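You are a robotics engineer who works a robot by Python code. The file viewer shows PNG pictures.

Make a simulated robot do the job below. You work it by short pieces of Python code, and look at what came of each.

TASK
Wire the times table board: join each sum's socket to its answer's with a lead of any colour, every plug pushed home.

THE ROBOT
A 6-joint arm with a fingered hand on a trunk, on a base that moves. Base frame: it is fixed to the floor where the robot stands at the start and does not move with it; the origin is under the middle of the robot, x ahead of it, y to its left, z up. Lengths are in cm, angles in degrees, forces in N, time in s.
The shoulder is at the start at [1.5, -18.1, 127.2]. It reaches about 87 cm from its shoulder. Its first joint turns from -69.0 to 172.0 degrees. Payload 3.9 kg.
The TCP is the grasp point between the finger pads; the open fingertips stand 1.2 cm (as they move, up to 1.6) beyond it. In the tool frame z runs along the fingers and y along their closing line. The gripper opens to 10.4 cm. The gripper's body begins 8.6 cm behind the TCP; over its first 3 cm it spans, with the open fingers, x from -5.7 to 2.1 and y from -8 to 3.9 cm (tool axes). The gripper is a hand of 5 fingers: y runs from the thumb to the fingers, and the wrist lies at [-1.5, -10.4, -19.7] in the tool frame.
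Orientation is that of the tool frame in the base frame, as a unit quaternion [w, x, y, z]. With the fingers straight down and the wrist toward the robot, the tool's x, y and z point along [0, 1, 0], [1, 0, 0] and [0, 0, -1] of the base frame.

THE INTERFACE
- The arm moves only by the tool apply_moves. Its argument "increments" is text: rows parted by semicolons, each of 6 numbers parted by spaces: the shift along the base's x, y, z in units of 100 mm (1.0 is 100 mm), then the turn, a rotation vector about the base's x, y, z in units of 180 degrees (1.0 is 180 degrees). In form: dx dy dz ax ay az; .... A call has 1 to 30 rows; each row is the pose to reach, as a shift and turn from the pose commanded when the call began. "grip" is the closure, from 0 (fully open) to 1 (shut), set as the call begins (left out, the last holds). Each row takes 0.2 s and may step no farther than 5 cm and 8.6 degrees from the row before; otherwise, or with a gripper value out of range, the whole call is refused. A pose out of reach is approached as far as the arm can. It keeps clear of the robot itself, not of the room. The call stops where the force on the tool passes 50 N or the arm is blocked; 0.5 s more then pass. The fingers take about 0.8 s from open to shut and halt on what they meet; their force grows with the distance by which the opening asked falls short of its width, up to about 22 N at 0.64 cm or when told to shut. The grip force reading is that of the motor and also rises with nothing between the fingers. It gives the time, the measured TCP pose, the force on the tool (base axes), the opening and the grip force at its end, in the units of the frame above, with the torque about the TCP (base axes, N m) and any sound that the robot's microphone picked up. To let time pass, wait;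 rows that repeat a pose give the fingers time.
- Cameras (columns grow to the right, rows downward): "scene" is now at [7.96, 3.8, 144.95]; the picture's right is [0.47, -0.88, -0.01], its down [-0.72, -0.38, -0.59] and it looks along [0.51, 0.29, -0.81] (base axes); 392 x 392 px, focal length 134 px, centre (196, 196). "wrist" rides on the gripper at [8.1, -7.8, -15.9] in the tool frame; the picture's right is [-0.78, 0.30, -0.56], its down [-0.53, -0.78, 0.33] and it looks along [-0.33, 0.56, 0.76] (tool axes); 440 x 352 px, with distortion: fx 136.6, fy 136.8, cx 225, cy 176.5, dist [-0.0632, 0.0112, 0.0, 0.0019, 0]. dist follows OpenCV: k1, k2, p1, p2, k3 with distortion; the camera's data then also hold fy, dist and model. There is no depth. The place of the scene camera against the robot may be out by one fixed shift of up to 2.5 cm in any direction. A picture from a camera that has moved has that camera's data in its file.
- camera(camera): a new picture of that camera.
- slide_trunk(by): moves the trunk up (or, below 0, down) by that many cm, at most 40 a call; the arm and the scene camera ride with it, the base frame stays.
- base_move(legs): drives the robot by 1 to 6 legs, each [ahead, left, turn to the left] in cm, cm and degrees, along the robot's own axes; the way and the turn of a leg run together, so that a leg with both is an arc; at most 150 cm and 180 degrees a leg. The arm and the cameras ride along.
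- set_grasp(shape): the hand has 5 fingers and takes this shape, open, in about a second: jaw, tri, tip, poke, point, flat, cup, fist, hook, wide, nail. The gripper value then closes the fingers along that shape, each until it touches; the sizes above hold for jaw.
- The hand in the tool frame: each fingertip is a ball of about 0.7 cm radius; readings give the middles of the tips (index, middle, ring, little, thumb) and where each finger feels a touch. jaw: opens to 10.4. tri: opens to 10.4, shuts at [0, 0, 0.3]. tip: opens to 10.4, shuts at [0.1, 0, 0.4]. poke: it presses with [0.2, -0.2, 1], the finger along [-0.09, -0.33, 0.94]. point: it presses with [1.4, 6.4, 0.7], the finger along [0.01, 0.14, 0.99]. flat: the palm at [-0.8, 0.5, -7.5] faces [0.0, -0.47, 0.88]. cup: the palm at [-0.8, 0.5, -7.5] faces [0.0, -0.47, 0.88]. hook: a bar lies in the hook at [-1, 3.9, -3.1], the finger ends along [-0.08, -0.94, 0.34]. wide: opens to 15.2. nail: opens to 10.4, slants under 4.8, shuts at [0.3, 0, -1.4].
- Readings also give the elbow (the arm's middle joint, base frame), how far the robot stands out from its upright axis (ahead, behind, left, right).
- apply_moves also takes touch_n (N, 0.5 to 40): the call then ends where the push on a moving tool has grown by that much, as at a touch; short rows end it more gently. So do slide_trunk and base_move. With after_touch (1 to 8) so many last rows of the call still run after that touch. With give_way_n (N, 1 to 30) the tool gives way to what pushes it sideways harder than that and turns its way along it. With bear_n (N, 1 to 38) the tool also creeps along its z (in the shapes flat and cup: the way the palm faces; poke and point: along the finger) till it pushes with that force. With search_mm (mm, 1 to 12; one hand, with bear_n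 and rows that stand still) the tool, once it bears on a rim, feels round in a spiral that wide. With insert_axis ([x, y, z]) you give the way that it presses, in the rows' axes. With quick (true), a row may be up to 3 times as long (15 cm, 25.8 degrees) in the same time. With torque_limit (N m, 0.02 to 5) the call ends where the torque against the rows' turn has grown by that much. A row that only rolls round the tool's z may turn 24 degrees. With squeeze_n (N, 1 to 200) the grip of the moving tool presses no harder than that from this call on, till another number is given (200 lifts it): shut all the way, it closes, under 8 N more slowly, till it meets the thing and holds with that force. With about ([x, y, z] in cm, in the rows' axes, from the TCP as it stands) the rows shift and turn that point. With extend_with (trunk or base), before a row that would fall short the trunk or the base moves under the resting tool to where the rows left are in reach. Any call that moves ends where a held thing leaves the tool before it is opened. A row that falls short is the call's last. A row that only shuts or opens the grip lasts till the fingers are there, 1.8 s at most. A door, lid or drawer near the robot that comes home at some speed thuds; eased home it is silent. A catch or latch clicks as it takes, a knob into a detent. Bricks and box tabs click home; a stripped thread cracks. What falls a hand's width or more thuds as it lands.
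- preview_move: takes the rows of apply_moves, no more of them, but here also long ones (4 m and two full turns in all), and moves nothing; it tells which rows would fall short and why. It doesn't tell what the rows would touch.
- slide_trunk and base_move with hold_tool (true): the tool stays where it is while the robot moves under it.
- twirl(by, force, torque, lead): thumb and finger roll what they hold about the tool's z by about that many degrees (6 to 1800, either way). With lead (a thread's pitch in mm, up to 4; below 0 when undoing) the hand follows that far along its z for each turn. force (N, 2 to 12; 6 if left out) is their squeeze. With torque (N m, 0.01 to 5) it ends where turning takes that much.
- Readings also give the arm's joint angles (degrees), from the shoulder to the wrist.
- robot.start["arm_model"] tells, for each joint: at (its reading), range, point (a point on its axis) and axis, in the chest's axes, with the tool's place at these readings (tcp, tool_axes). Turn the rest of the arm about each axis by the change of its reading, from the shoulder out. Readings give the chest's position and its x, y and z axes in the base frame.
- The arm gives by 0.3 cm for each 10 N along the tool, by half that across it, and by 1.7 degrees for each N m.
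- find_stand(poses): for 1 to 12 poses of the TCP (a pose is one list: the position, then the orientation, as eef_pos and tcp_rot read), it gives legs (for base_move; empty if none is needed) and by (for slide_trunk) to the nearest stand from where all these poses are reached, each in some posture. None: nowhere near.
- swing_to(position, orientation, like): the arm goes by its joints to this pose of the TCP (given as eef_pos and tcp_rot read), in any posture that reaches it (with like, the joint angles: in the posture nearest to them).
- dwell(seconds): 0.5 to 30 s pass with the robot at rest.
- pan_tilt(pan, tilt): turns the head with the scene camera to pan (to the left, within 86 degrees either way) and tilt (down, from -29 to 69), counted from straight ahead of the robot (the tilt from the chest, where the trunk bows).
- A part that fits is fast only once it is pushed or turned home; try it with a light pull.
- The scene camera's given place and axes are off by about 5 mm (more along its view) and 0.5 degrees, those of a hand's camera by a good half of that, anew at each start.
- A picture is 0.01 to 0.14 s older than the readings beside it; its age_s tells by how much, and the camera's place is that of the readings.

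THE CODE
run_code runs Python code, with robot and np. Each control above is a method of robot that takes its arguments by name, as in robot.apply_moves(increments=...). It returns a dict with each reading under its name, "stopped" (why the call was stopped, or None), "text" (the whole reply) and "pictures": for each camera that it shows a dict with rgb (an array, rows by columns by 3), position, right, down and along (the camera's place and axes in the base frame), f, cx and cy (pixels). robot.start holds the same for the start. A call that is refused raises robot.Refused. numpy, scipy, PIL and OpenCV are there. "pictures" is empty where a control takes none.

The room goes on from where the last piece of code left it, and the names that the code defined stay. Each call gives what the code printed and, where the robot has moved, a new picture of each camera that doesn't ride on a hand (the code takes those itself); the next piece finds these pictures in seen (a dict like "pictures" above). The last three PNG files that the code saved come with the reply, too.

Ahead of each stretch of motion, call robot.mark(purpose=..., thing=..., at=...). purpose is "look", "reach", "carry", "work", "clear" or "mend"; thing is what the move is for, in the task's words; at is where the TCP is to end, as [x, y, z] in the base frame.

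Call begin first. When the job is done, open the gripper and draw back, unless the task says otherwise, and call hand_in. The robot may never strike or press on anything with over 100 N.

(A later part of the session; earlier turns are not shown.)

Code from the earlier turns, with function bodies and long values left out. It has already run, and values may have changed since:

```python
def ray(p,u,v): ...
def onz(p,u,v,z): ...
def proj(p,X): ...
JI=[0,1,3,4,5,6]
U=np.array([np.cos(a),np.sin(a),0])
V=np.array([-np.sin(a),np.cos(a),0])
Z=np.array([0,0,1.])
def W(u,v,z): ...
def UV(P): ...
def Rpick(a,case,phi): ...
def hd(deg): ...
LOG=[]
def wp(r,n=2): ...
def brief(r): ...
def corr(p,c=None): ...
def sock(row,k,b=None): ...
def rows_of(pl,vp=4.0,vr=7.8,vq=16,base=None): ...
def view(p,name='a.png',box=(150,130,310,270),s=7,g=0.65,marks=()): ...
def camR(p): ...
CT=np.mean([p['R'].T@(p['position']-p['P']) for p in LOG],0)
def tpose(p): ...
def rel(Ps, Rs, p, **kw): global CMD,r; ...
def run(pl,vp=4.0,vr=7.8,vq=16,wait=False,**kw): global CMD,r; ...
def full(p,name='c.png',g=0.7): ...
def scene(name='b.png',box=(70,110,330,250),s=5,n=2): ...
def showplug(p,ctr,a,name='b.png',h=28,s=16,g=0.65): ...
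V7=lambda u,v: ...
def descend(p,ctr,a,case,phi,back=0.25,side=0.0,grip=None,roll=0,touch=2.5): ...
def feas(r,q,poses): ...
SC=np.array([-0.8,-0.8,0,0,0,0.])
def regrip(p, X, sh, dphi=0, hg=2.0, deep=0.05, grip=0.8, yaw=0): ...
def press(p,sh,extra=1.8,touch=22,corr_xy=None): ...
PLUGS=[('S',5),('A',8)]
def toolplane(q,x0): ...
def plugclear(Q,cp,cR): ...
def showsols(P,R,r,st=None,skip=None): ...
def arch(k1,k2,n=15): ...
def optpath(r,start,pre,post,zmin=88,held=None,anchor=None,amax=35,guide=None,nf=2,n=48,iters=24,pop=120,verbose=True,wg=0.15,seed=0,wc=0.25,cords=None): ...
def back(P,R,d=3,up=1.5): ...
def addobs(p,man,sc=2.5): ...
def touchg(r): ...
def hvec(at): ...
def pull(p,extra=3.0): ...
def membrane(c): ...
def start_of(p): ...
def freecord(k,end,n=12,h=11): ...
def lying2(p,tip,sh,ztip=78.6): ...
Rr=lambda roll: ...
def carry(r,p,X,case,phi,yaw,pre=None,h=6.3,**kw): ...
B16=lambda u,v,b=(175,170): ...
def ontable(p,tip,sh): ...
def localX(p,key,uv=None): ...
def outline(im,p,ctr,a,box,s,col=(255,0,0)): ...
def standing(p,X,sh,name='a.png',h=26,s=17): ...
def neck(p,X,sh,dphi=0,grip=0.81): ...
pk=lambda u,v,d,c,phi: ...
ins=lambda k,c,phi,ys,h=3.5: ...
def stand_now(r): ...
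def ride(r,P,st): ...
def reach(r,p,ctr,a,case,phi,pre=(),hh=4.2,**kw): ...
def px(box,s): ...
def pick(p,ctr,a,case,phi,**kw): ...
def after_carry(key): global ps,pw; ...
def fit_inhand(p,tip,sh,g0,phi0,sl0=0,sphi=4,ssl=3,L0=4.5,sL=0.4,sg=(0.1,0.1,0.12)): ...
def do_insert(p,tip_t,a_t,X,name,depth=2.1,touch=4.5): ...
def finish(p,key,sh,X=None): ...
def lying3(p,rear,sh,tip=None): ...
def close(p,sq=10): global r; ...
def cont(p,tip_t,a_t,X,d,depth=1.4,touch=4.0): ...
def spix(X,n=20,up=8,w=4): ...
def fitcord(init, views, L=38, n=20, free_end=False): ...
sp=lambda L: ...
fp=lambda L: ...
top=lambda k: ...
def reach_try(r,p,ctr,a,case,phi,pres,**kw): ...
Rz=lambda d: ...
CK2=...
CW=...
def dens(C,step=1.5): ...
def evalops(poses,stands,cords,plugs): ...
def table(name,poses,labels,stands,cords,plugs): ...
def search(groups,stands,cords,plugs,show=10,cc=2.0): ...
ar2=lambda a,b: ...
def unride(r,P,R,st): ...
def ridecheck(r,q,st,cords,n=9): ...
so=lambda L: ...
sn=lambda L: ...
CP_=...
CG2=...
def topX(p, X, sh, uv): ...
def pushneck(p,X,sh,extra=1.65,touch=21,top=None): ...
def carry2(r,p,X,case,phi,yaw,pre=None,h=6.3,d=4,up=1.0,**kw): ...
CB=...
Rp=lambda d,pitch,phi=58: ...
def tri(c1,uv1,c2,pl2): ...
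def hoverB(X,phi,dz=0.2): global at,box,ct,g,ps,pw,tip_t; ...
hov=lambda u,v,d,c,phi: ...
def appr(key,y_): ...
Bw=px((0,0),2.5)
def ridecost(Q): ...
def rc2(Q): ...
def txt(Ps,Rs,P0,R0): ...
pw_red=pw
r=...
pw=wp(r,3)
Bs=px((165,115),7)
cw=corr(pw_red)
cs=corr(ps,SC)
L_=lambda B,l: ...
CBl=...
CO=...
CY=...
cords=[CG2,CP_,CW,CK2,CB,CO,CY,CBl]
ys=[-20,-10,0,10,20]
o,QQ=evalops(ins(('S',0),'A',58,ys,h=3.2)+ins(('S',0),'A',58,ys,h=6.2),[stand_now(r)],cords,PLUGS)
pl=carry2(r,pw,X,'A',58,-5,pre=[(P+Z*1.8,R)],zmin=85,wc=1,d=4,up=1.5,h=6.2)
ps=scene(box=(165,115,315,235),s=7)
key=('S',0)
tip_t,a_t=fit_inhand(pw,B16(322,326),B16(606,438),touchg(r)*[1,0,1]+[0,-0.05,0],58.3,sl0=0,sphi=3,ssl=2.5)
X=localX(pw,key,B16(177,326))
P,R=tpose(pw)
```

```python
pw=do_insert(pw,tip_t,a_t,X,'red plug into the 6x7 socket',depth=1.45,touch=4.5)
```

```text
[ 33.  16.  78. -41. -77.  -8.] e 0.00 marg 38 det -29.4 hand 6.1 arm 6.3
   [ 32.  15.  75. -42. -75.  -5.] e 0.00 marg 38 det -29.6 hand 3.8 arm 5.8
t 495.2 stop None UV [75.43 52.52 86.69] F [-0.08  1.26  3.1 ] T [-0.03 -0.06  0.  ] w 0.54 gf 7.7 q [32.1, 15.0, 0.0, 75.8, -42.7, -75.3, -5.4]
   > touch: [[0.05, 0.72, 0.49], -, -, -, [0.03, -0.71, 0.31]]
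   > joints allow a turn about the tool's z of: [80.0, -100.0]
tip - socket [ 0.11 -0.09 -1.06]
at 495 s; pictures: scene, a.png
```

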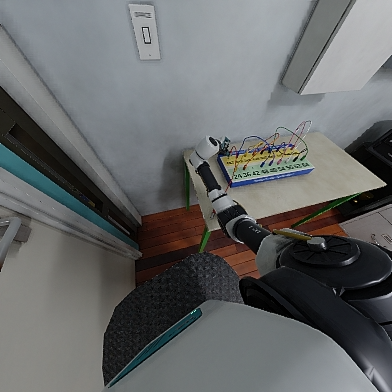

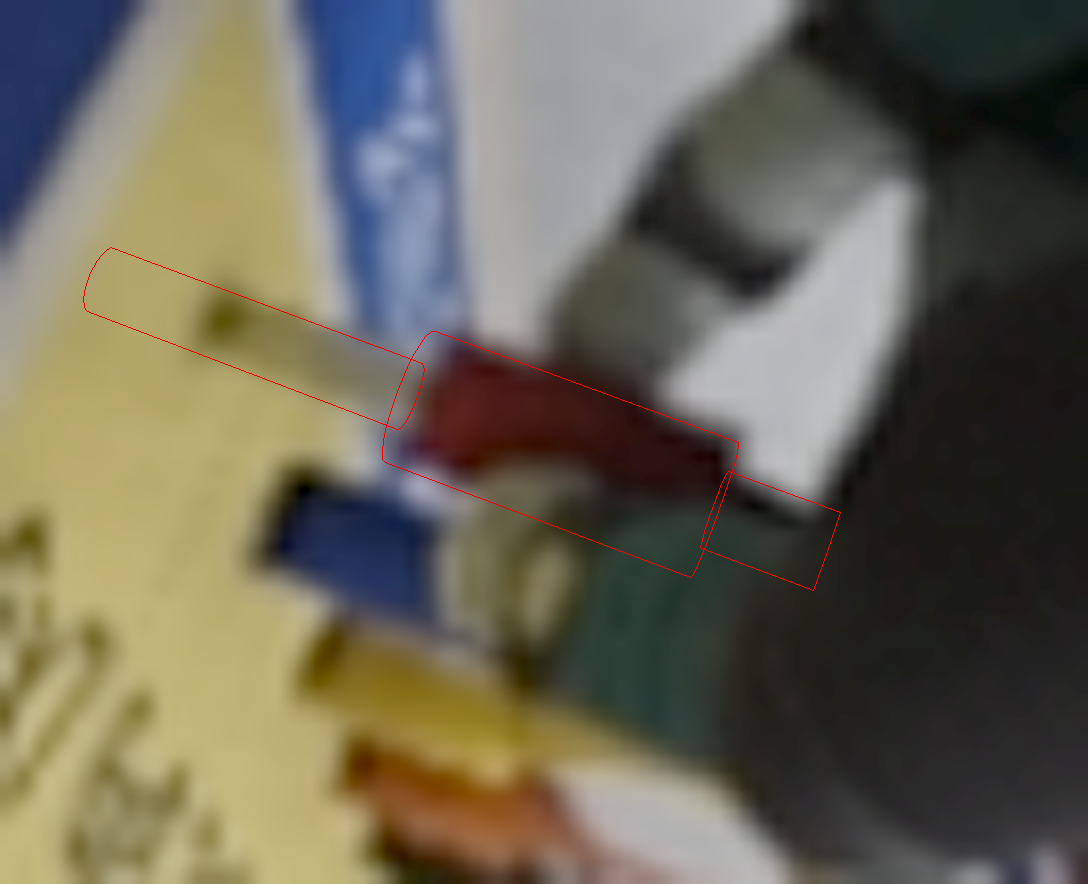

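```python
pw=neck(pw,X,1.95);standing(pw,X,1.95);print(r['fingertips'])
```

```text
t 497.0 stop None UV [75.33 52.55 88.27] F [-0.3  -0.33 -0.5 ] T [-0.02 -0.01 -0.02] w 1.85 gf 0.0 q [32.9, 15.2, 0.0, 78.0, -41.8, -77.4, -7.7]
   > joints allow a turn about the tool's z of: [90.0, -100.0]
pinch point - socket [0.05 0.07 5.15]
[[-0.06, 1.8, 0.4], [-0.97, -0.5, -4.83], [-2.43, -0.71, -5.61], [-3.61, -0.8, -6.12], [0.05, -1.76, 0.26]]
at 497 s; pictures: scene, a.png
```

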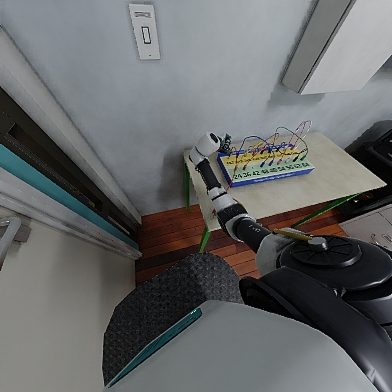

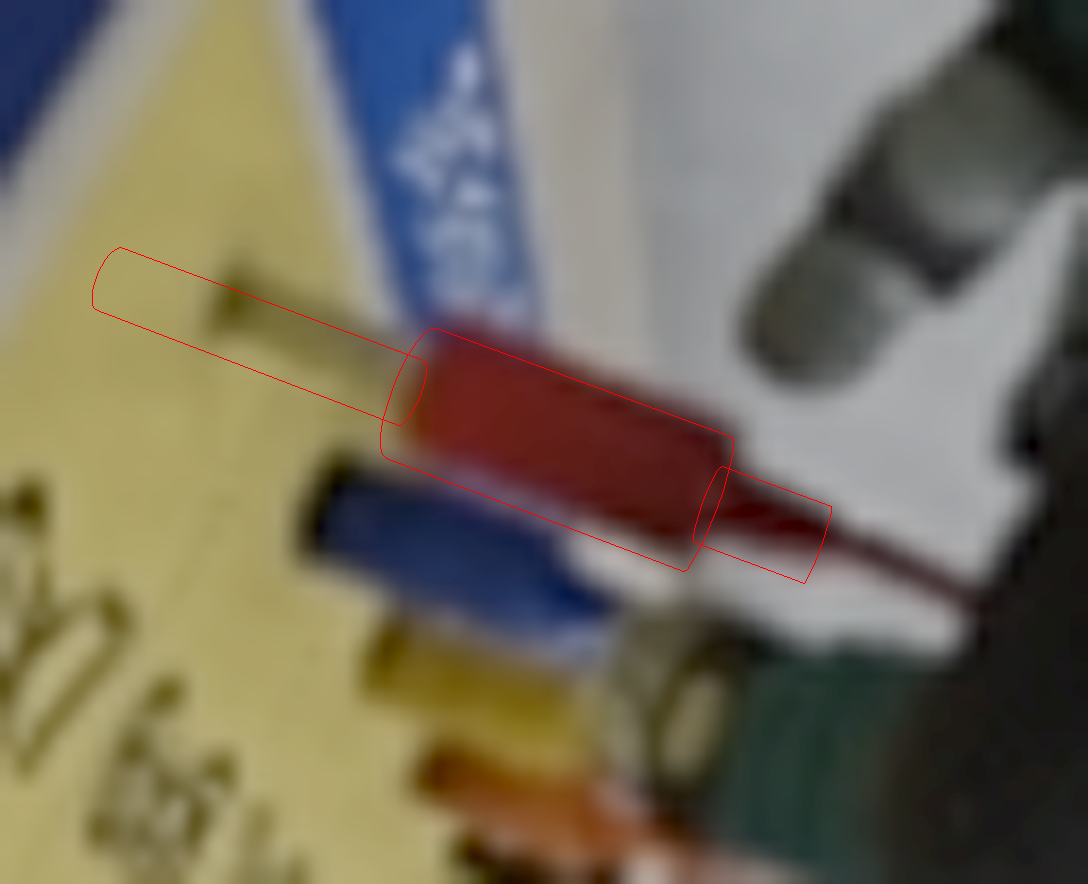

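```python
X=sock('S',0)-U*0.02
robot.mark(purpose='work',thing='push red plug home in the 6x7 socket',at=(X+Z*3.5).tolist())
pw=finish(pw,key,2.0,X=X);full(pw);ps=scene(box=(195,165,255,235),s=15,n=5)
```

```text
t 500.9 stop stopped in row 14: the force on the tool changed by as much as was asked; the commanded pose now lies on the row's line, as far along as the tool got UV [75.66 52.49 86.67] F [-3.21  1.17  5.5 ] T [-0.04 -0.01  0.  ] w 0.02 gf 8.2 q [32.2, 14.7, 0.0, 74.5, -44.3, -73.9, -3.8]
   > touch: [[0.43, 0.21, 0.7], -, -, -, [0.07, -0.63, 0.53]]
   > joints allow a turn about the tool's z of: [80.0, -100.0]
   > heard: snap
   > stopped in row 14: the force on the tool changed by as much as was asked; the commanded pose now lies on the row's line, as far along as the tool got
pinch point - socket [0.06 0.07 3.47]
t 502.1 stop None UV [75.68 52.55 86.88] F [0.14 2.45 0.3 ] T [0.03 0.01 0.02] w 0.02 gf 4.9 q [32.3, 14.7, 0.0, 75.8, -43.7, -74.8, -4.8]
   > touch: [[0.13, -0.07, 0.6], -, -, -, [0.21, -0.59, 0.69]]
   > joints allow a turn about the tool's z of: [80.0, -100.0]
TCP [75.76 52.71 87.06]
HOME ('S', 0)
at 502 s; pictures: scene, a.png, c.png, b.png
```

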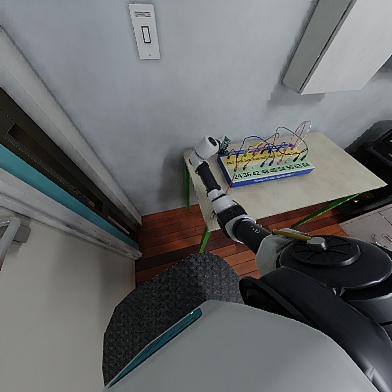

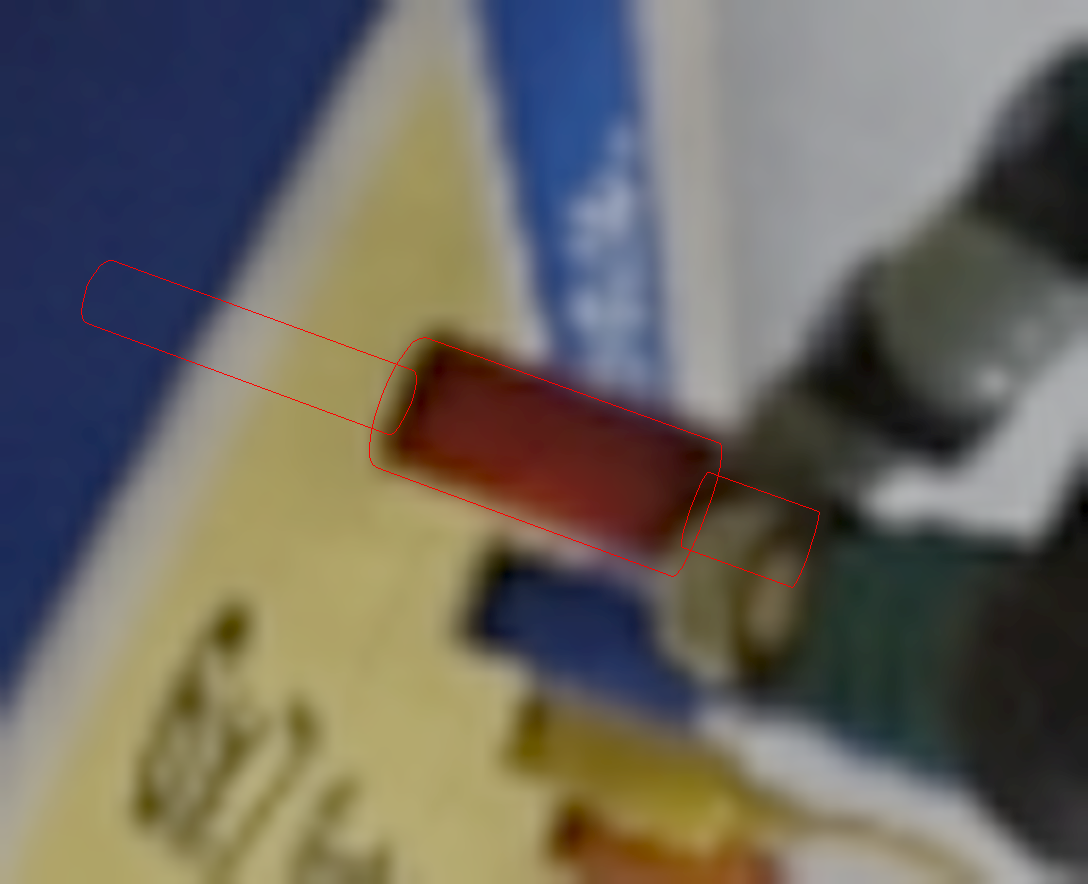

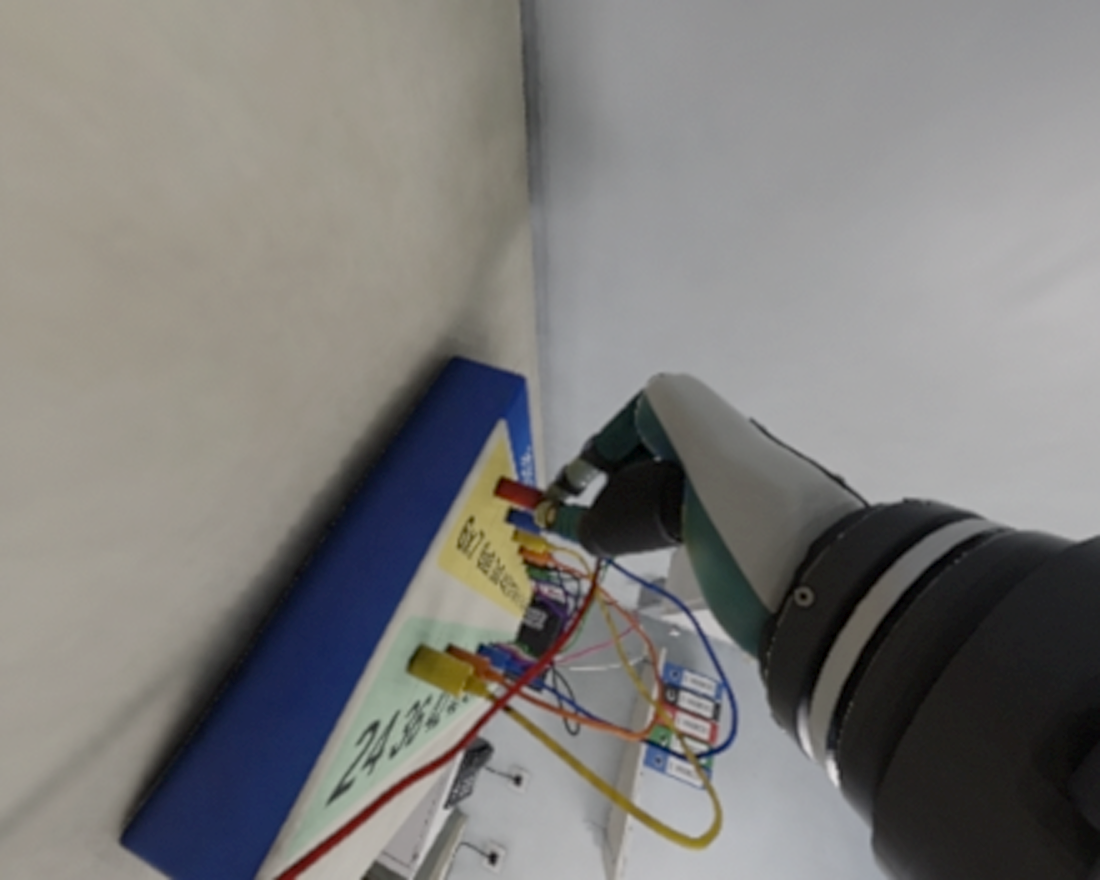

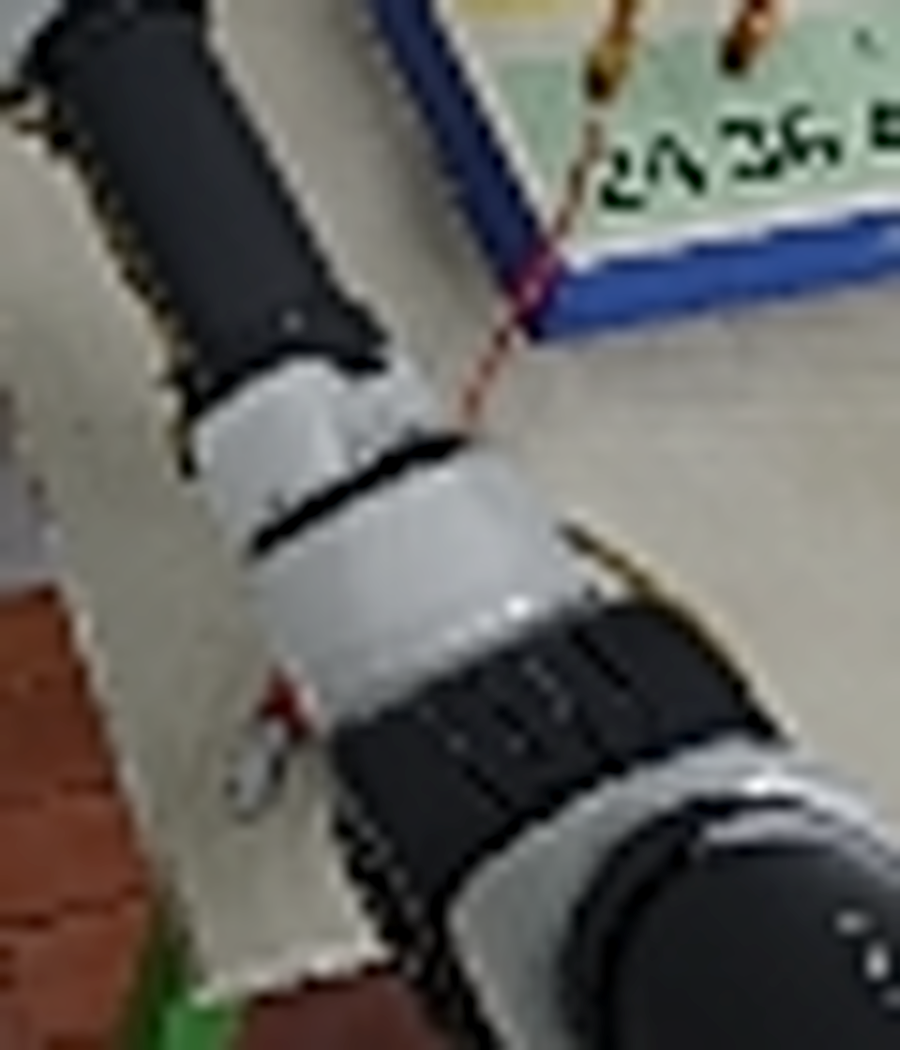

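```python
B15=px((195,165),15);c=corr(ps,SC)
T_=onz(c,*B15(243,814),78.6);S_=onz(c,*B15(277,725),78.65);print(UV(T_),UV(S_))
a=(T_-S_)*[1,1,0];a/=np.linalg.norm(a);print('dir',np.degrees(np.arctan2(a@V,a@U)))
a=hd(146);ctr=S_-a*1.45;ctr[2]=78.65;print(UV(ctr))
ps7=scene(name='b.png',box=(165,115,315,235),s=7)
CR=np.array([top(('S',0)),[75,52,89],[73,52,90.5],[69,53.5,89.5],[65,56.5,87],[60,61,83.5],[55,65.5,80],UV(ctr-a*2.5)])
CORDS=[dens(c_) for c_ in cords+[CR]]
P,R=tpose(pw)
pl=reach(r,pw,ctr,a,'A',59,pre=[back(P,R,4.5,1.5)],wc=2,zmin=85);print(np.round(pl['Q'][::9][:,JI]))
```

```text
[44.26 72.38 78.6 ] [46.74 70.44 78.65]
dir 142.01666349291207
[47.95 69.63 78.65]
Traceback (most recent call last):
  File "code256", line 8, in <module>
    P,R=tpose(pw)
        ~~~~~^^^^
  File "code30", line 8, in tpose
    R=camR(p)@CR.T;return np.array(p['position'])-R@CT,R
                                                  ~^~~
ValueError: matmul: Input operand 1 has a mismatch in its core dimension 0, with gufunc signature (n?,k),(k,m?)->(n?,m?) (size 3 is different from 8)
at 502 s; pictures: b.png
```

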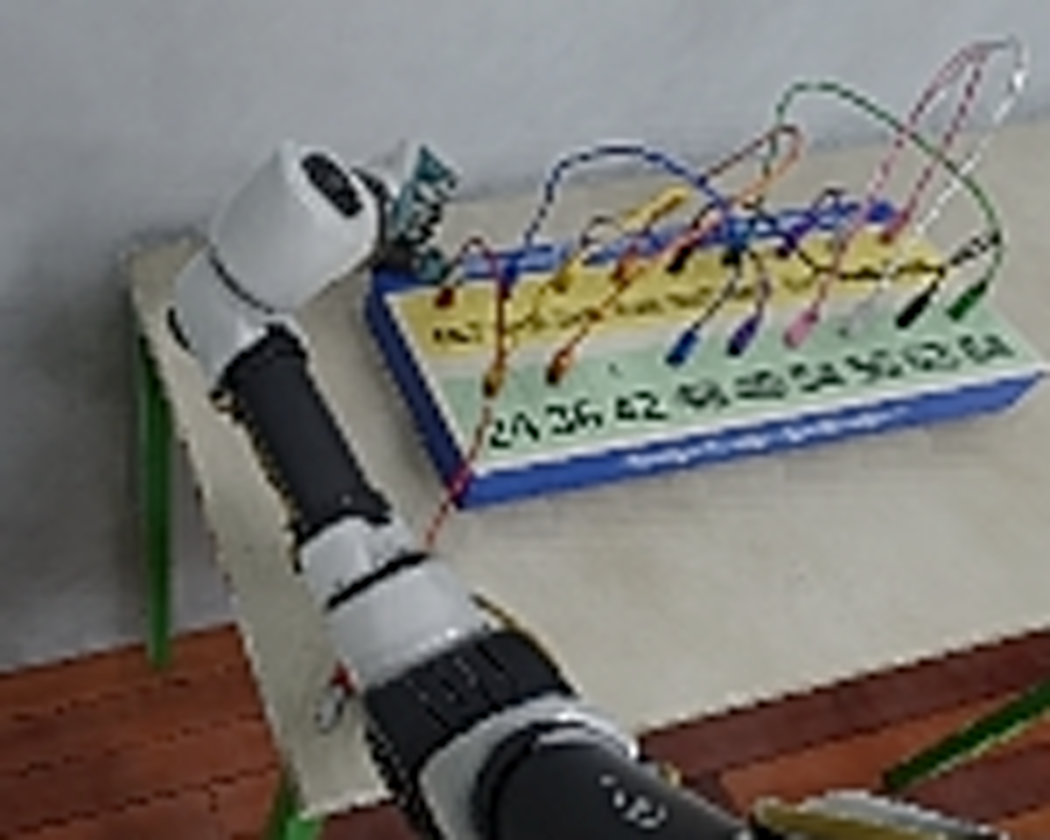

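```python
CRed=CR.copy()
best=min(LOG[-12:],key=lambda p:np.linalg.norm(np.array(p['position'])-R@CT-P));print('match',np.linalg.norm(np.array(best['position'])-R@CT-P))
CR=R.T@camR(best);print(CR,np.abs(CR@CR.T-np.eye(3)).max())
P0_,R0_=pl['start'];b2_=min(LOG[-12:],key=lambda p:np.linalg.norm(np.array(p['position'])-R0_@CT-P0_));print('second',np.abs(R0_.T@camR(b2_)-CR).max(),np.linalg.norm(tpose(b2_)[0]-P0_))
import types,dis
used=set()
def gl(co):
    for i in dis.get_instructions(co):
        if i.opname=='LOAD_GLOBAL': used.add(i.argval)
    for k_ in co.co_consts:
        if isinstance(k_,types.CodeType): gl(k_)
for nm,fn in list(globals().items()):
    if isinstance(fn,types.FunctionType) and fn.__globals__ is globals(): gl(fn.__code__)
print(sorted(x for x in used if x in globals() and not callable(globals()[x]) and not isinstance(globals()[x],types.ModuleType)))
```

```text
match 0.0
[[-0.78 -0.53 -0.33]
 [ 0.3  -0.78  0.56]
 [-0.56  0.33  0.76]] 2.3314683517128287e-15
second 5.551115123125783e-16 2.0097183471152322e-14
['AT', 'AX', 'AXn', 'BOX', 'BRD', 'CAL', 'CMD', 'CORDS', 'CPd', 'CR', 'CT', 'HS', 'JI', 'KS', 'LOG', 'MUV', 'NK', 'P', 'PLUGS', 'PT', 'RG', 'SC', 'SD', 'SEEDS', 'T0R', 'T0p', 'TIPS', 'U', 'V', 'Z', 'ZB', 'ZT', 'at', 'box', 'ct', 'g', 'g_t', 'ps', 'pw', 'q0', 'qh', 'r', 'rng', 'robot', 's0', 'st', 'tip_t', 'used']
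at 502 s; pictures: none, as the robot has not moved
```

```python
CRed=np.array([top(('S',0)),[75,51.5,89],[73,51,90],[69,52.5,89.5],[65,55,87.5],[60,59,84],[55,64,80],UV(ctr-a*2.5)])
CORDS=[dens(c_) for c_ in cords+[CRed]]
P,R=tpose(pw);print(UV(P))
pl=reach(r,pw,ctr,a,'A',59,pre=[back(P,R,4.5,1.5)],wc=2,zmin=85);print(np.round(pl['Q'][::9][:,JI]))
```

```text
[75.76 52.71 87.06]
Traceback (most recent call last):
  File "code258", line 4, in <module>
    pl=reach(r,pw,ctr,a,'A',59,pre=[back(P,R,4.5,1.5)],wc=2,zmin=85);print(np.round(pl['Q'][::9][:,JI]))
  File "code88", line 5, in reach
    pl=optpath(r,(P,R),list(pre),[(Pt+Z*2.5,Rt),(Pt,Rt)],**kw)
  File "code55", line 11, in optpath
    for P,R in post: Qb.append(ikpose(r,P,R,(Qa+Qb)[-1]))
                               ~~~~~~^^^^^^^^^^^^^^^^^^^
  File "code41", line 8, in ikpose
    if not ss: raise ValueError('no IK for %s'%UV(P))
               ^^^^^^^^^^^^^^^^^^^^^^^^^^^^^^^^^^^^^^
ValueError: no IK for [50.43 67.95 85.35]
at 502 s; pictures: none, as the robot has not moved
```

```python
s0=stand_now(r);print(s0)
hs_=[-4,-2,0,2,4,6,8,10,12]
stn=[(s0[0]-0.3,s0[1],h,s0[3]) for h in hs_]
for d_ in (140,146):
    o,QQ=evalops([pk(48.3,69.4,d_,'A',59),hov(48.3,69.4,d_,'A',59),(W(48.3,69.4,85.35)-hd(d_)*3,Rpick(hd(d_),'A',59))],stn,cords,PLUGS)
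    print('dir',d_,[(h,)+tuple(np.round(x).astype(int).tolist()) for h,x in zip(hs_,o[:,:,0])]);print(np.round(QQ[2][:,JI]))
for y_ in (76,82,88,94):
    o,QQ=evalops(appr(('A',2),y_),stn,cords,PLUGS)
    print('A2 yaw',y_,'plug/cord',np.round(o[1,:,3:],1).tolist(),'marg',[(h,)+tuple(np.round(x).astype(int).tolist()) for h,x in zip(hs_[:6],o[:6,:,0])])
```

```text
(np.float64(10.9941832550324), np.float64(88.0134826862042), 14.600000000000001, 117.44)
dir 140 [(-4, 13, 11, 10), (-2, 17, 15, 14), (0, 21, 19, 19), (2, 25, 25, 24), (4, 28, 27, 28), (6, 27, 26, 27), (8, 26, 25, 26), (10, 25, 17, 18), (12, 18, 8, 8)]
[[ 10.  30. 114.  77. -94. -15.]
 [ 15.  36. 115.  84. -96.  -9.]
 [ 17.  36. 114.  85. -96.  -9.]]
dir 146 [(-4, 7, 5, 4), (-2, 11, 9, 8), (0, 15, 13, 12), (2, 19, 17, 16), (4, 24, 23, 21), (6, 29, 29, 27), (8, 29, 28, 29), (10, 28, 26, 28), (12, 26, 18, 19)]
[[  13.   28.  111.   78. -100.  -19.]
 [  19.   32.  112.   84. -102.  -13.]
 [  21.   33.  110.   85. -103.  -13.]]
A2 yaw 76 plug/cord [[5.8, 2.5, 16.7], [3.4, 0.1, 12.8], [1.0, 0.2, 12.2]] marg [(-4, 10, 31, 35), (-2, 4, 23, 28), (0, -99, 14, 20), (2, -99, 7, 13), (4, -99, 2, 9), (6, -99, -99, -99)]
A2 yaw 82 plug/cord [[6.1, 2.6, 16.4], [3.6, -0.0, 12.5], [1.2, 0.3, 12.1]] marg [(-4, 17, 37, 42), (-2, 11, 30, 35), (0, 1, 22, 28), (2, -99, 15, 21), (4, -99, 11, 16), (6, -99, -99, 9)]
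A2 yaw 88 plug/cord [[6.5, 2.8, 15.4], [3.9, -0.1, 11.5], [1.4, 0.1, 10.8]] marg [(-4, 27, 45, 44), (-2, 20, 38, 43), (0, 14, 31, 37), (2, -99, 24, 31), (4, -99, 18, 25), (6, -99, 4, 19)]
A2 yaw 94 plug/cord [[6.8, 2.9, 13.5], [3.7, -0.1, 9.9], [1.6, -0.0, 9.1]] marg [(-4, 38, 42, 37), (-2, 31, 41, 36), (0, 24, 39, 35), (2, 11, 34, 33), (4, -99, 28, 29), (6, -99, 18, 24)]
at 502 s; pictures: none, as the robot has not moved
```

```python
st=(s0[0]-0.3,s0[1]+0.2,0.7,s0[3]);a=hd(144);ctr=S_-a*1.45;ctr[2]=78.65
Rh=Rpick(a,'A',59);Ph=ctr+Z*5.3-a*3.0
Pm,Rm=unride(r,Ph,Rh,st);print(UV(Ph),UV(Pm))
pl=optpath(r,(P,R),[back(P,R,4.5,1.5)],[(Pm,Rm)],wc=2,zmin=85)
Pi,Ri=rows_of(pl);t_=robot.preview_move(increments=txt(Pi[:30],Ri[:30],P,R))['text'];print(t_[:100]);print(np.round(pl['Q'][::9][:,JI]))
ridecheck(r,pl['Q'][-1],(s0[0],s0[1],0.7,s0[3]),cords+[CRed],n=5)
```

```text
[50.34 67.83 83.95] [54.38 77.75 83.95]
ok True cost 20.9 marg 17 det -31.4..-15.6 hand 4.5 arm 5.7 rows 18 end [ 16.  37. 112.  86. -98. -14.]
    hand board 4.5 step 0 part 0
    (76 53 87.1) (76 57 88.5) (76 57 88.5) (76 57 88.3) (75 58 88.2) (75 59 87.9) (74 61 87.3) (72 63 87.0) (69 66 86.6) (67 69 85.9) (64 72 85.2) (61 74 84.7) (57 76 84.2)
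    plugs [ 0.   3.3  3.5  3.7  4.7  6.1  7.5  9.6 12.5 14.  13.9 12.2] 
    cords [0.7 3.9 4.2 4.3 5.4 6.7 7.7 8.1 9.  9.2 8.3 7.7]
every row is in reach
fingertips at the last pose, as now bent (base frame): [[32.0, 89.4, 83.8], [3
[[ 32.  15.  76. -43. -75.  -5.]
 [ 35.   9.  75. -49. -77.  -6.]
 [ 34.  11.  79. -43. -79.  -6.]
 [ 32.  14.  88. -29. -81.  -7.]
 [ 30.  18.  95. -14. -84.  -7.]
 [ 29.  24. 101.   7. -91.  -9.]
 [ 27.  30. 106.  29. -97. -11.]
 [ 25.  33. 108.  47. -98. -12.]
 [ 22.  35. 110.  63. -98. -13.]
 [ 19.  36. 111.  76. -98. -13.]]
leg [0.0, 0.0, -13.9]
  base [11. 88.] tcp [54. 77. 84.] hand 5.7 arm 9.8 cords 6.9
  base [11. 88.] tcp [53. 74. 84.] hand 5.5 arm 10.2 cords 4.2
  base [11. 88.] tcp [52. 72. 84.] hand 5.5 arm 10.9 cords 2.4
  base [11. 88.] tcp [51. 69. 84.] hand 5.5 arm 11.0 cords 2.2
  base [11. 88.] tcp [50. 67. 84.] hand 5.5 arm 11.4 cords 3.6
at 502 s; pictures: scene
```

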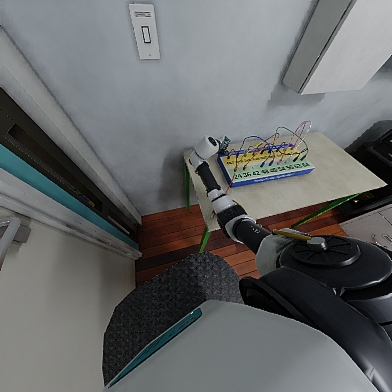

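```python
robot.mark(purpose='reach',thing='red lead, free plug',at=(ctr+Z*0.6).tolist())
run(pl,4.0,wait=True,grip=0.73)
pw=wp(r,5);full(pw);ps=scene(box=(165,115,315,235),s=7);im,box=showplug(pw,ctr,a,name='a.png',h=36,s=12);print(box)
```

```text
t 507.1 stop None UV [54.38 77.52 83.93] F [ 0.41 -0.01 -0.4 ] T [0.02 0.01 0.02] w 2.65 gf 0.0 q [16.4, 36.2, 0.0, 111.9, 85.7, -98.3, -13.2]
   > joints allow a turn about the tool's z of: [50.0, -30.0]
rows 19 err [-0.   -0.23 -0.02] [-0.11 -0.08 -0.13]
[139 230 223 302]
at 507 s; pictures: scene, c.png, b.png, a.png
```

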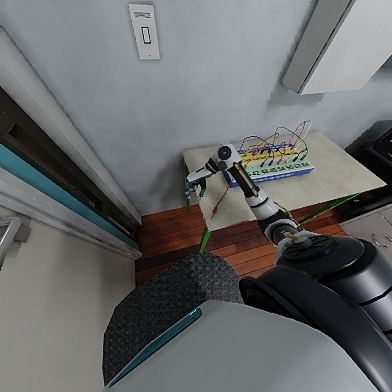

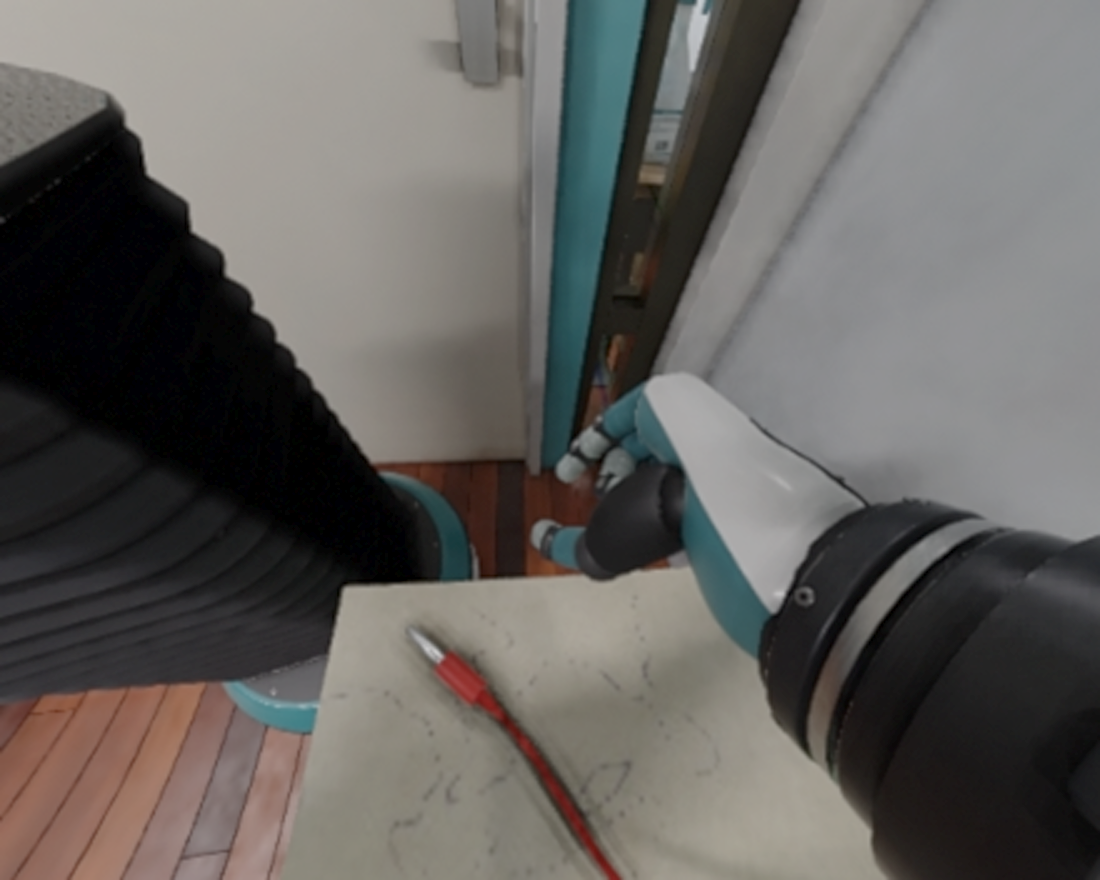

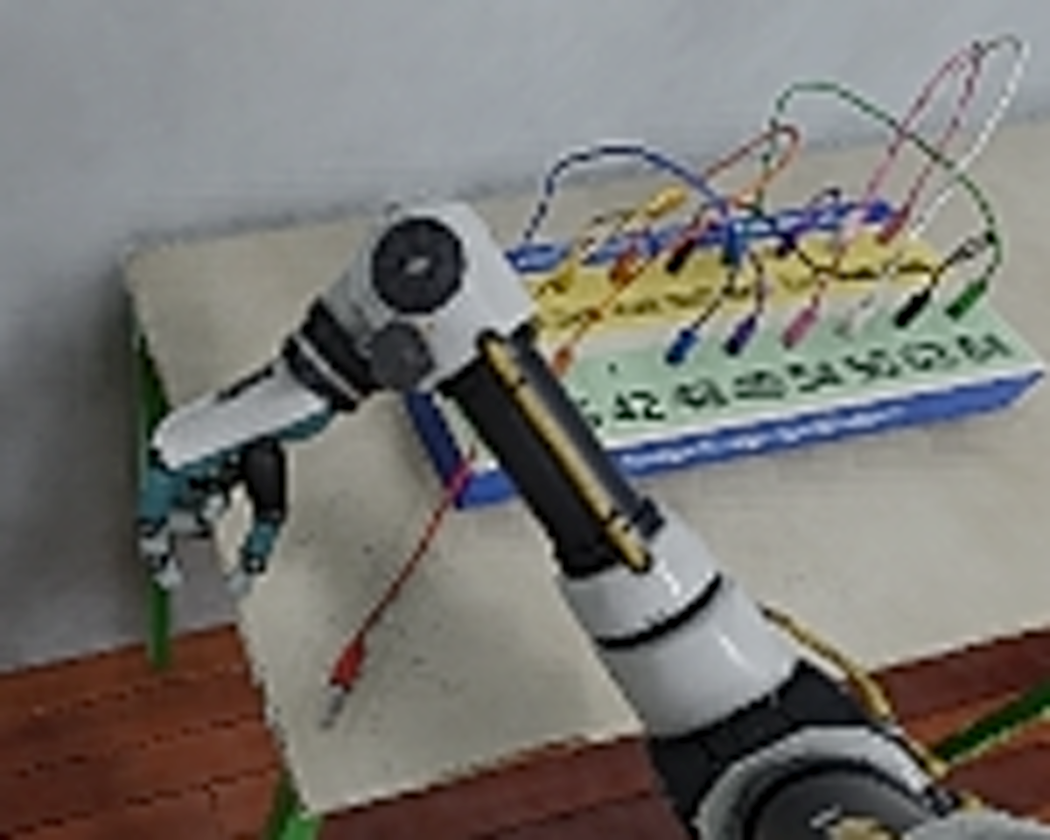

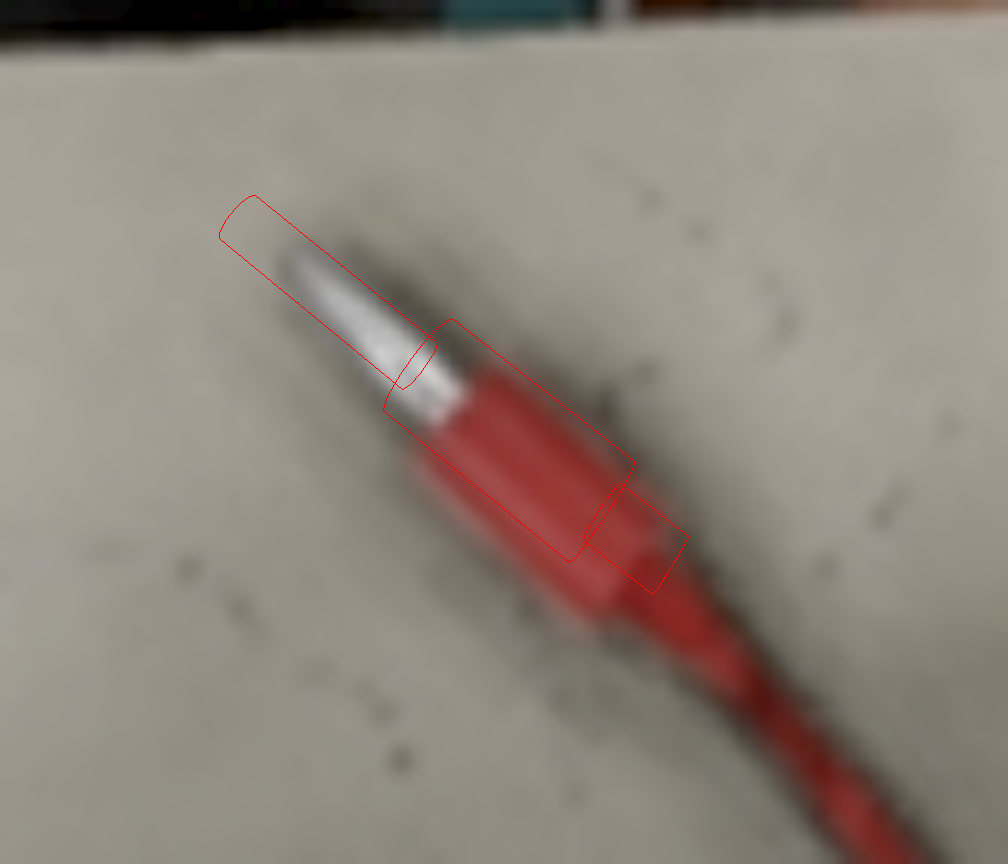

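```python
B12=px(box,12);ctr,a=lying2(pw,B12(280,250),B12(455,412))
cs=corr(ps,SC);cw=corr(pw)
def tri2(uvw,line):
    o,d=ray(cw,*uvw);ts=np.linspace(5,40,700);Xs_=o+ts[:,None]*d;pr=proj(cs,Xs_);ln=dens(np.c_[np.array(line),np.zeros(len(line))],0.1)[:,:2]
    k=np.linalg.norm(pr[:,None]-ln,axis=2).min(1).argmin();return UV(Xs_[k])
line=L_(Bs,[(360,640),(385,603),(410,567),(435,525),(460,480),(475,450)])
for uv_ in [(515,735),(550,785),(585,835),(618,878)]: print(tri2(Bw(*uv_),line),UV(onz(cw,*Bw(*uv_),78.3)))
s0=stand_now(r)
for h in (0,0.7,1.5,2.2):
    stx=(s0[0]-0.2,s0[1],h,s0[3]);o,QQ=evalops([(ctr+Z*0.6-a*0.5,Rpick(a,'A',59))]+appr(('A',2),88)+appr(('A',2),92),[stx],cords,PLUGS);print(h,np.round(o[0,:,0]))
```

```text
pin 3.00 ctr [48.35 69.01 78.65] dir 141.1
[51.36 66.02 77.85] [51.38 66.08 78.3 ]
[53.13 63.84 78.36] [53.13 63.83 78.3 ]
[54.67 61.95 78.89] [54.73 61.76 78.3 ]
[55.98 60.51 79.25] [56.13 60.13 78.3 ]
0 [20. 14. 31. 37. 20. 37. 37.]
0.7 [21.  7. 29. 34. 17. 35. 36.]
1.5 [ 23. -99.  26.  32.   9.  33.  35.]
2.2 [ 25. -99.  24.  30.   1.  30.  33.]
at 507 s; pictures: none, as the robot has not moved
```

```python
r=robot.base_move(legs=[[0,0,-14.6]]);brief(r);print(stand_now(r))
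pw=wp(r,5);im,box=showplug(pw,ctr,a,name='a.png',h=28,s=16);print(box,r['fingertips']);ps=scene(box=(135,115,285,235),s=7)
print(feas(r,np.array(r['joint angles']),[(ctr+Z*0.6-a*0.5,Rpick(a,'A',59))]))
```

```text
t 508.6 stop None UV [50.23 66.84 84.  ] F [-0.86 -0.91  0.3 ] T [-0.01 -0.02 -0.03] w 2.65 gf 0.0 q [16.4, 36.1, 0.0, 111.9, 85.6, -98.3, -13.2]
(np.float64(10.964239911902991), np.float64(88.82902140153428), -0.3000000000000007, 117.5)
[174 176 242 232] [[0.08, 2.08, 0.4], [-0.88, -0.44, -4.68], [-2.48, -0.61, -5.51], [-3.58, -0.76, -6.23], [-0.06, -2.23, 0.3]]
   [ 11.  31. 111.  79. -95. -17.] e 0.01 marg 20 det -17.2 hand 1.1 arm 8.1
True
at 509 s; pictures: scene, a.png, b.png
```

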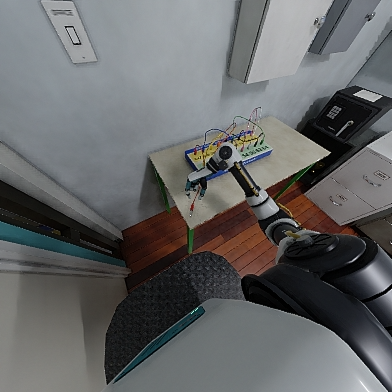

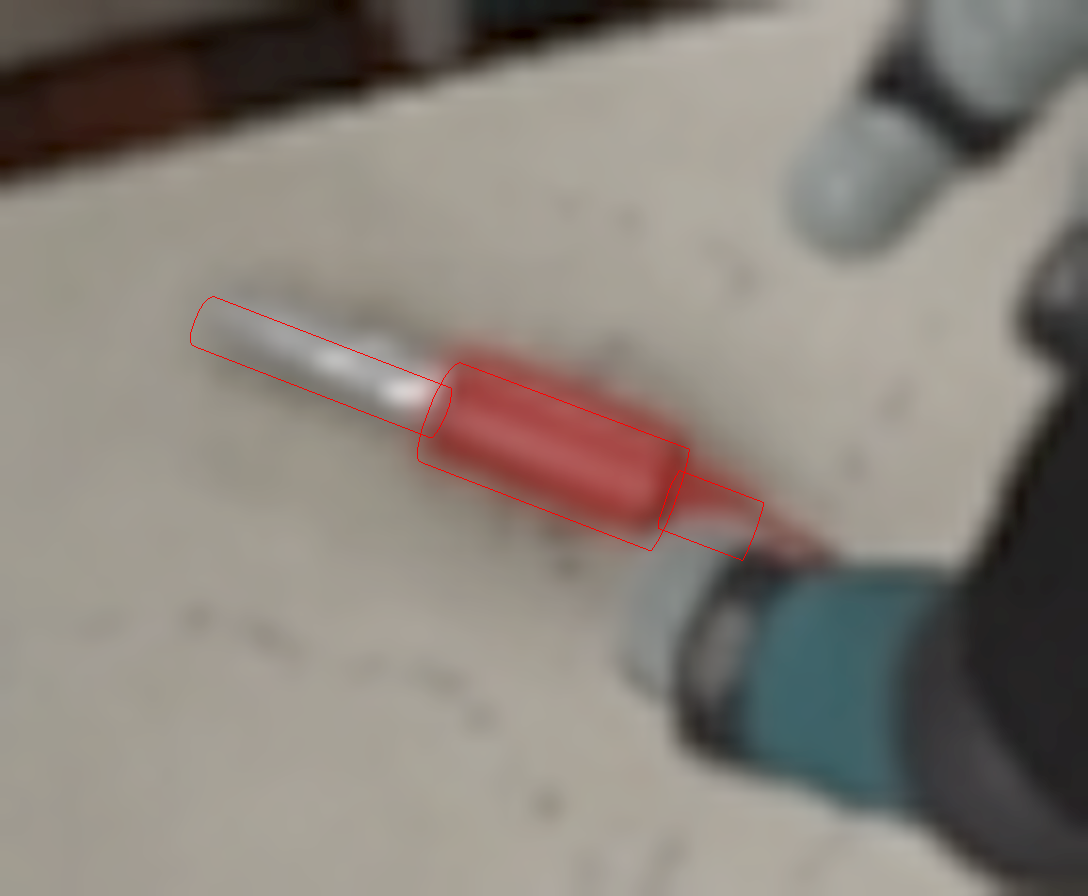

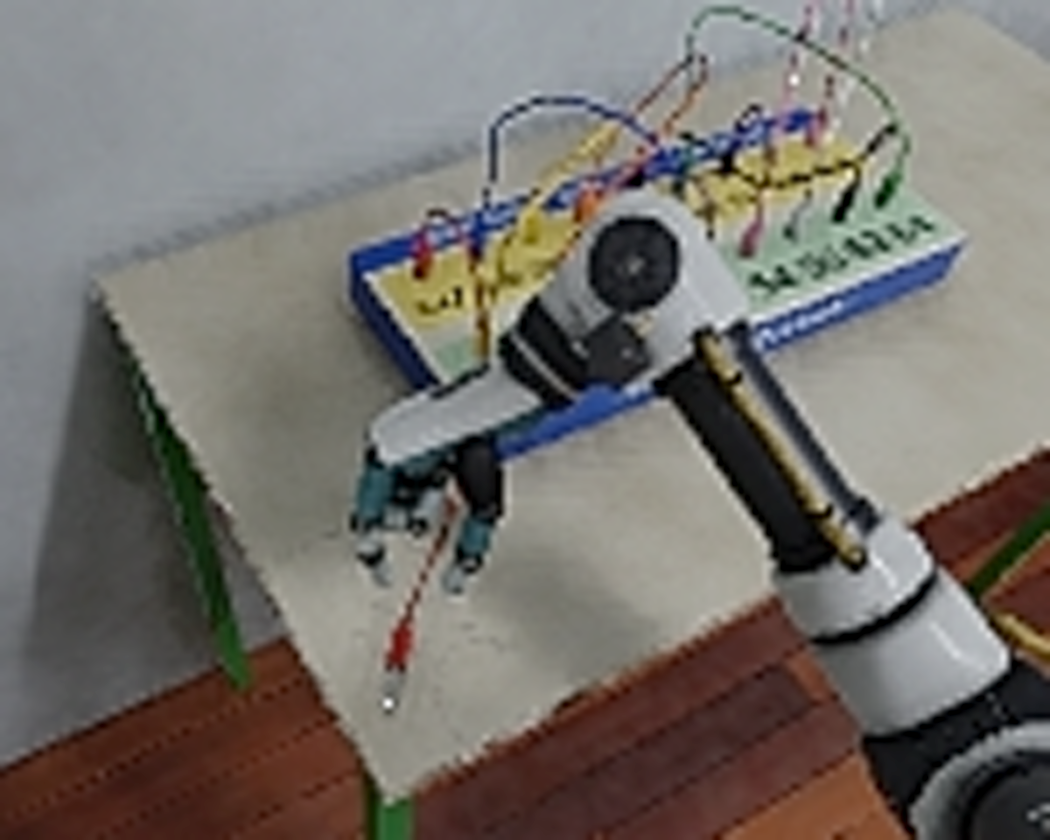

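```python
B=px(box,16);ctr,a=lying2(pw,B(212,312),B(443,398))
Pt,Rt=descend(pw,ctr,a,'A',59,grip=0.73)
pw=wp(r,3);P,R=tpose(pw);print('down at',UV(P),'off',UV(P-Pt),r['fingertips'])
im,box=showplug(pw,ctr,a,name='a.png',h=28,s=16)
```

```text
pin 2.94 ctr [48.45 69.15 78.65] dir 141.3
hand clearance 1.08 6 target [48.84 68.84 79.27]
t 512.4 stop stopped in row 15: the force on the tool changed by as much as was asked; the commanded pose now lies on the row's line, as far along as the tool got UV [48.56 68.82 79.23] F [ 0.12 -0.34 -0.3 ] T [-0.01 -0.02  0.02] w 2.66 gf 0.0 q [10.5, 30.9, 0.0, 112.3, 78.5, -95.4, -16.0]
   > joints allow a turn about the tool's z of: [60.0, -40.0]
   > stopped in row 15: the force on the tool changed by as much as was asked; the commanded pose now lies on the row's line, as far along as the tool got
down at [48.75 68.66 79.22] off [-0.1  -0.17 -0.05] [[0.08, 2.08, 0.4], [-0.88, -0.44, -4.68], [-2.48, -0.61, -5.51], [-3.58, -0.76, -6.23], [-0.06, -2.23, 0.3]]
at 512 s; pictures: scene, a.png
```

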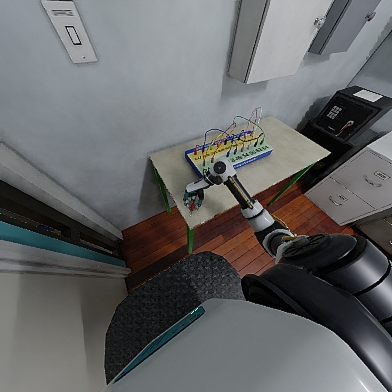

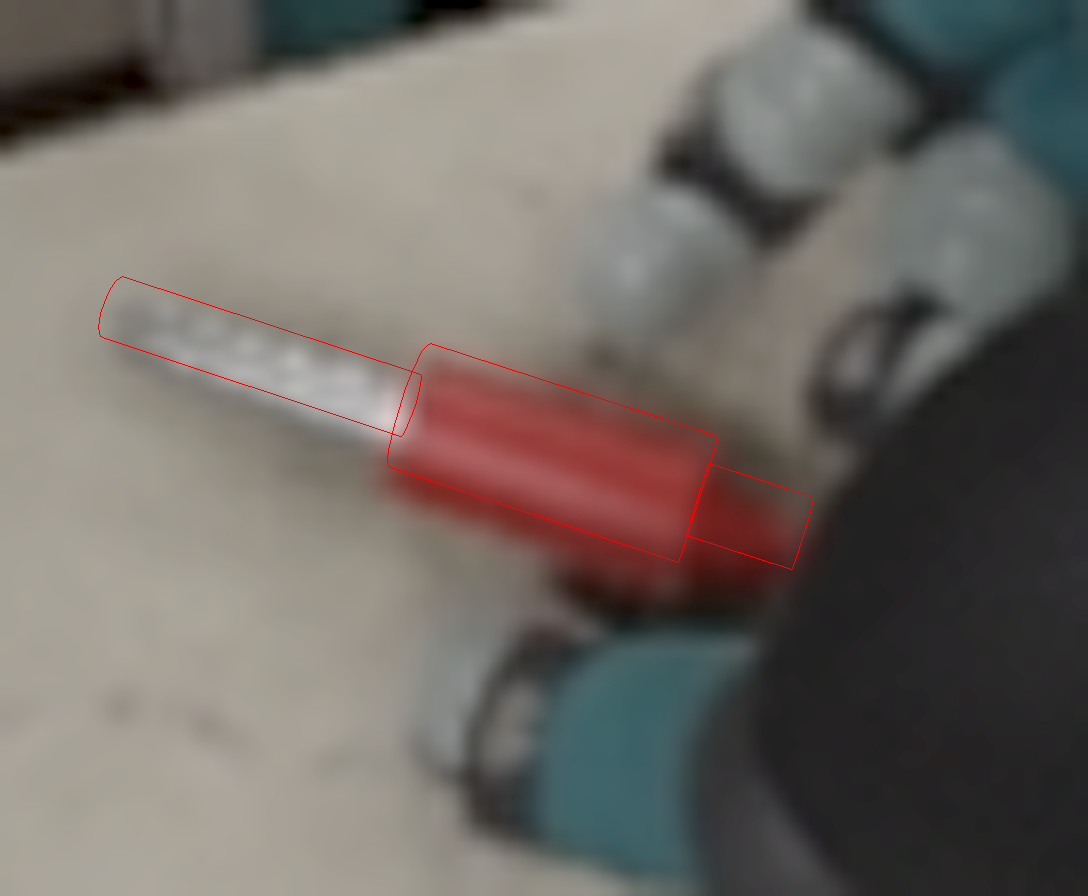

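```python
P,R=tpose(pw)
rel([P-Z*0.02],[R],pw,grip=1.0,squeeze_n=10)
if touchg(r) is None or r['gripper_force']<2: r=robot.dwell(seconds=0.5);brief(r)
print(r['fingertips'],'g',touchg(r));pw=wp(r,3)
view(pw,name='a.png',box=(175,170,245,220),s=16);
```

```text
t 514.4 stop None UV [48.74 68.84 79.22] F [-0.21  0.78  0.7 ] T [-0.01  0.    0.  ] w 0.73 gf 4.5 q [10.5, 30.7, 0.0, 112.2, 78.4, -95.5, -16.1]
   > touch: [[0.02, 0.58, 0.46], -, -, -, [-0.05, -0.78, 0.53]]
   > joints allow a turn about the tool's z of: [60.0, -40.0]
[[0.03, 1.05, 0.37], [-0.8, -0.26, -5.57], [-2.45, -0.59, -6.22], [-3.57, -0.7, -6.83], [0.12, -1.34, 0.34]] g [-0.02 -0.1   0.49]
at 514 s; pictures: scene, a.png
```

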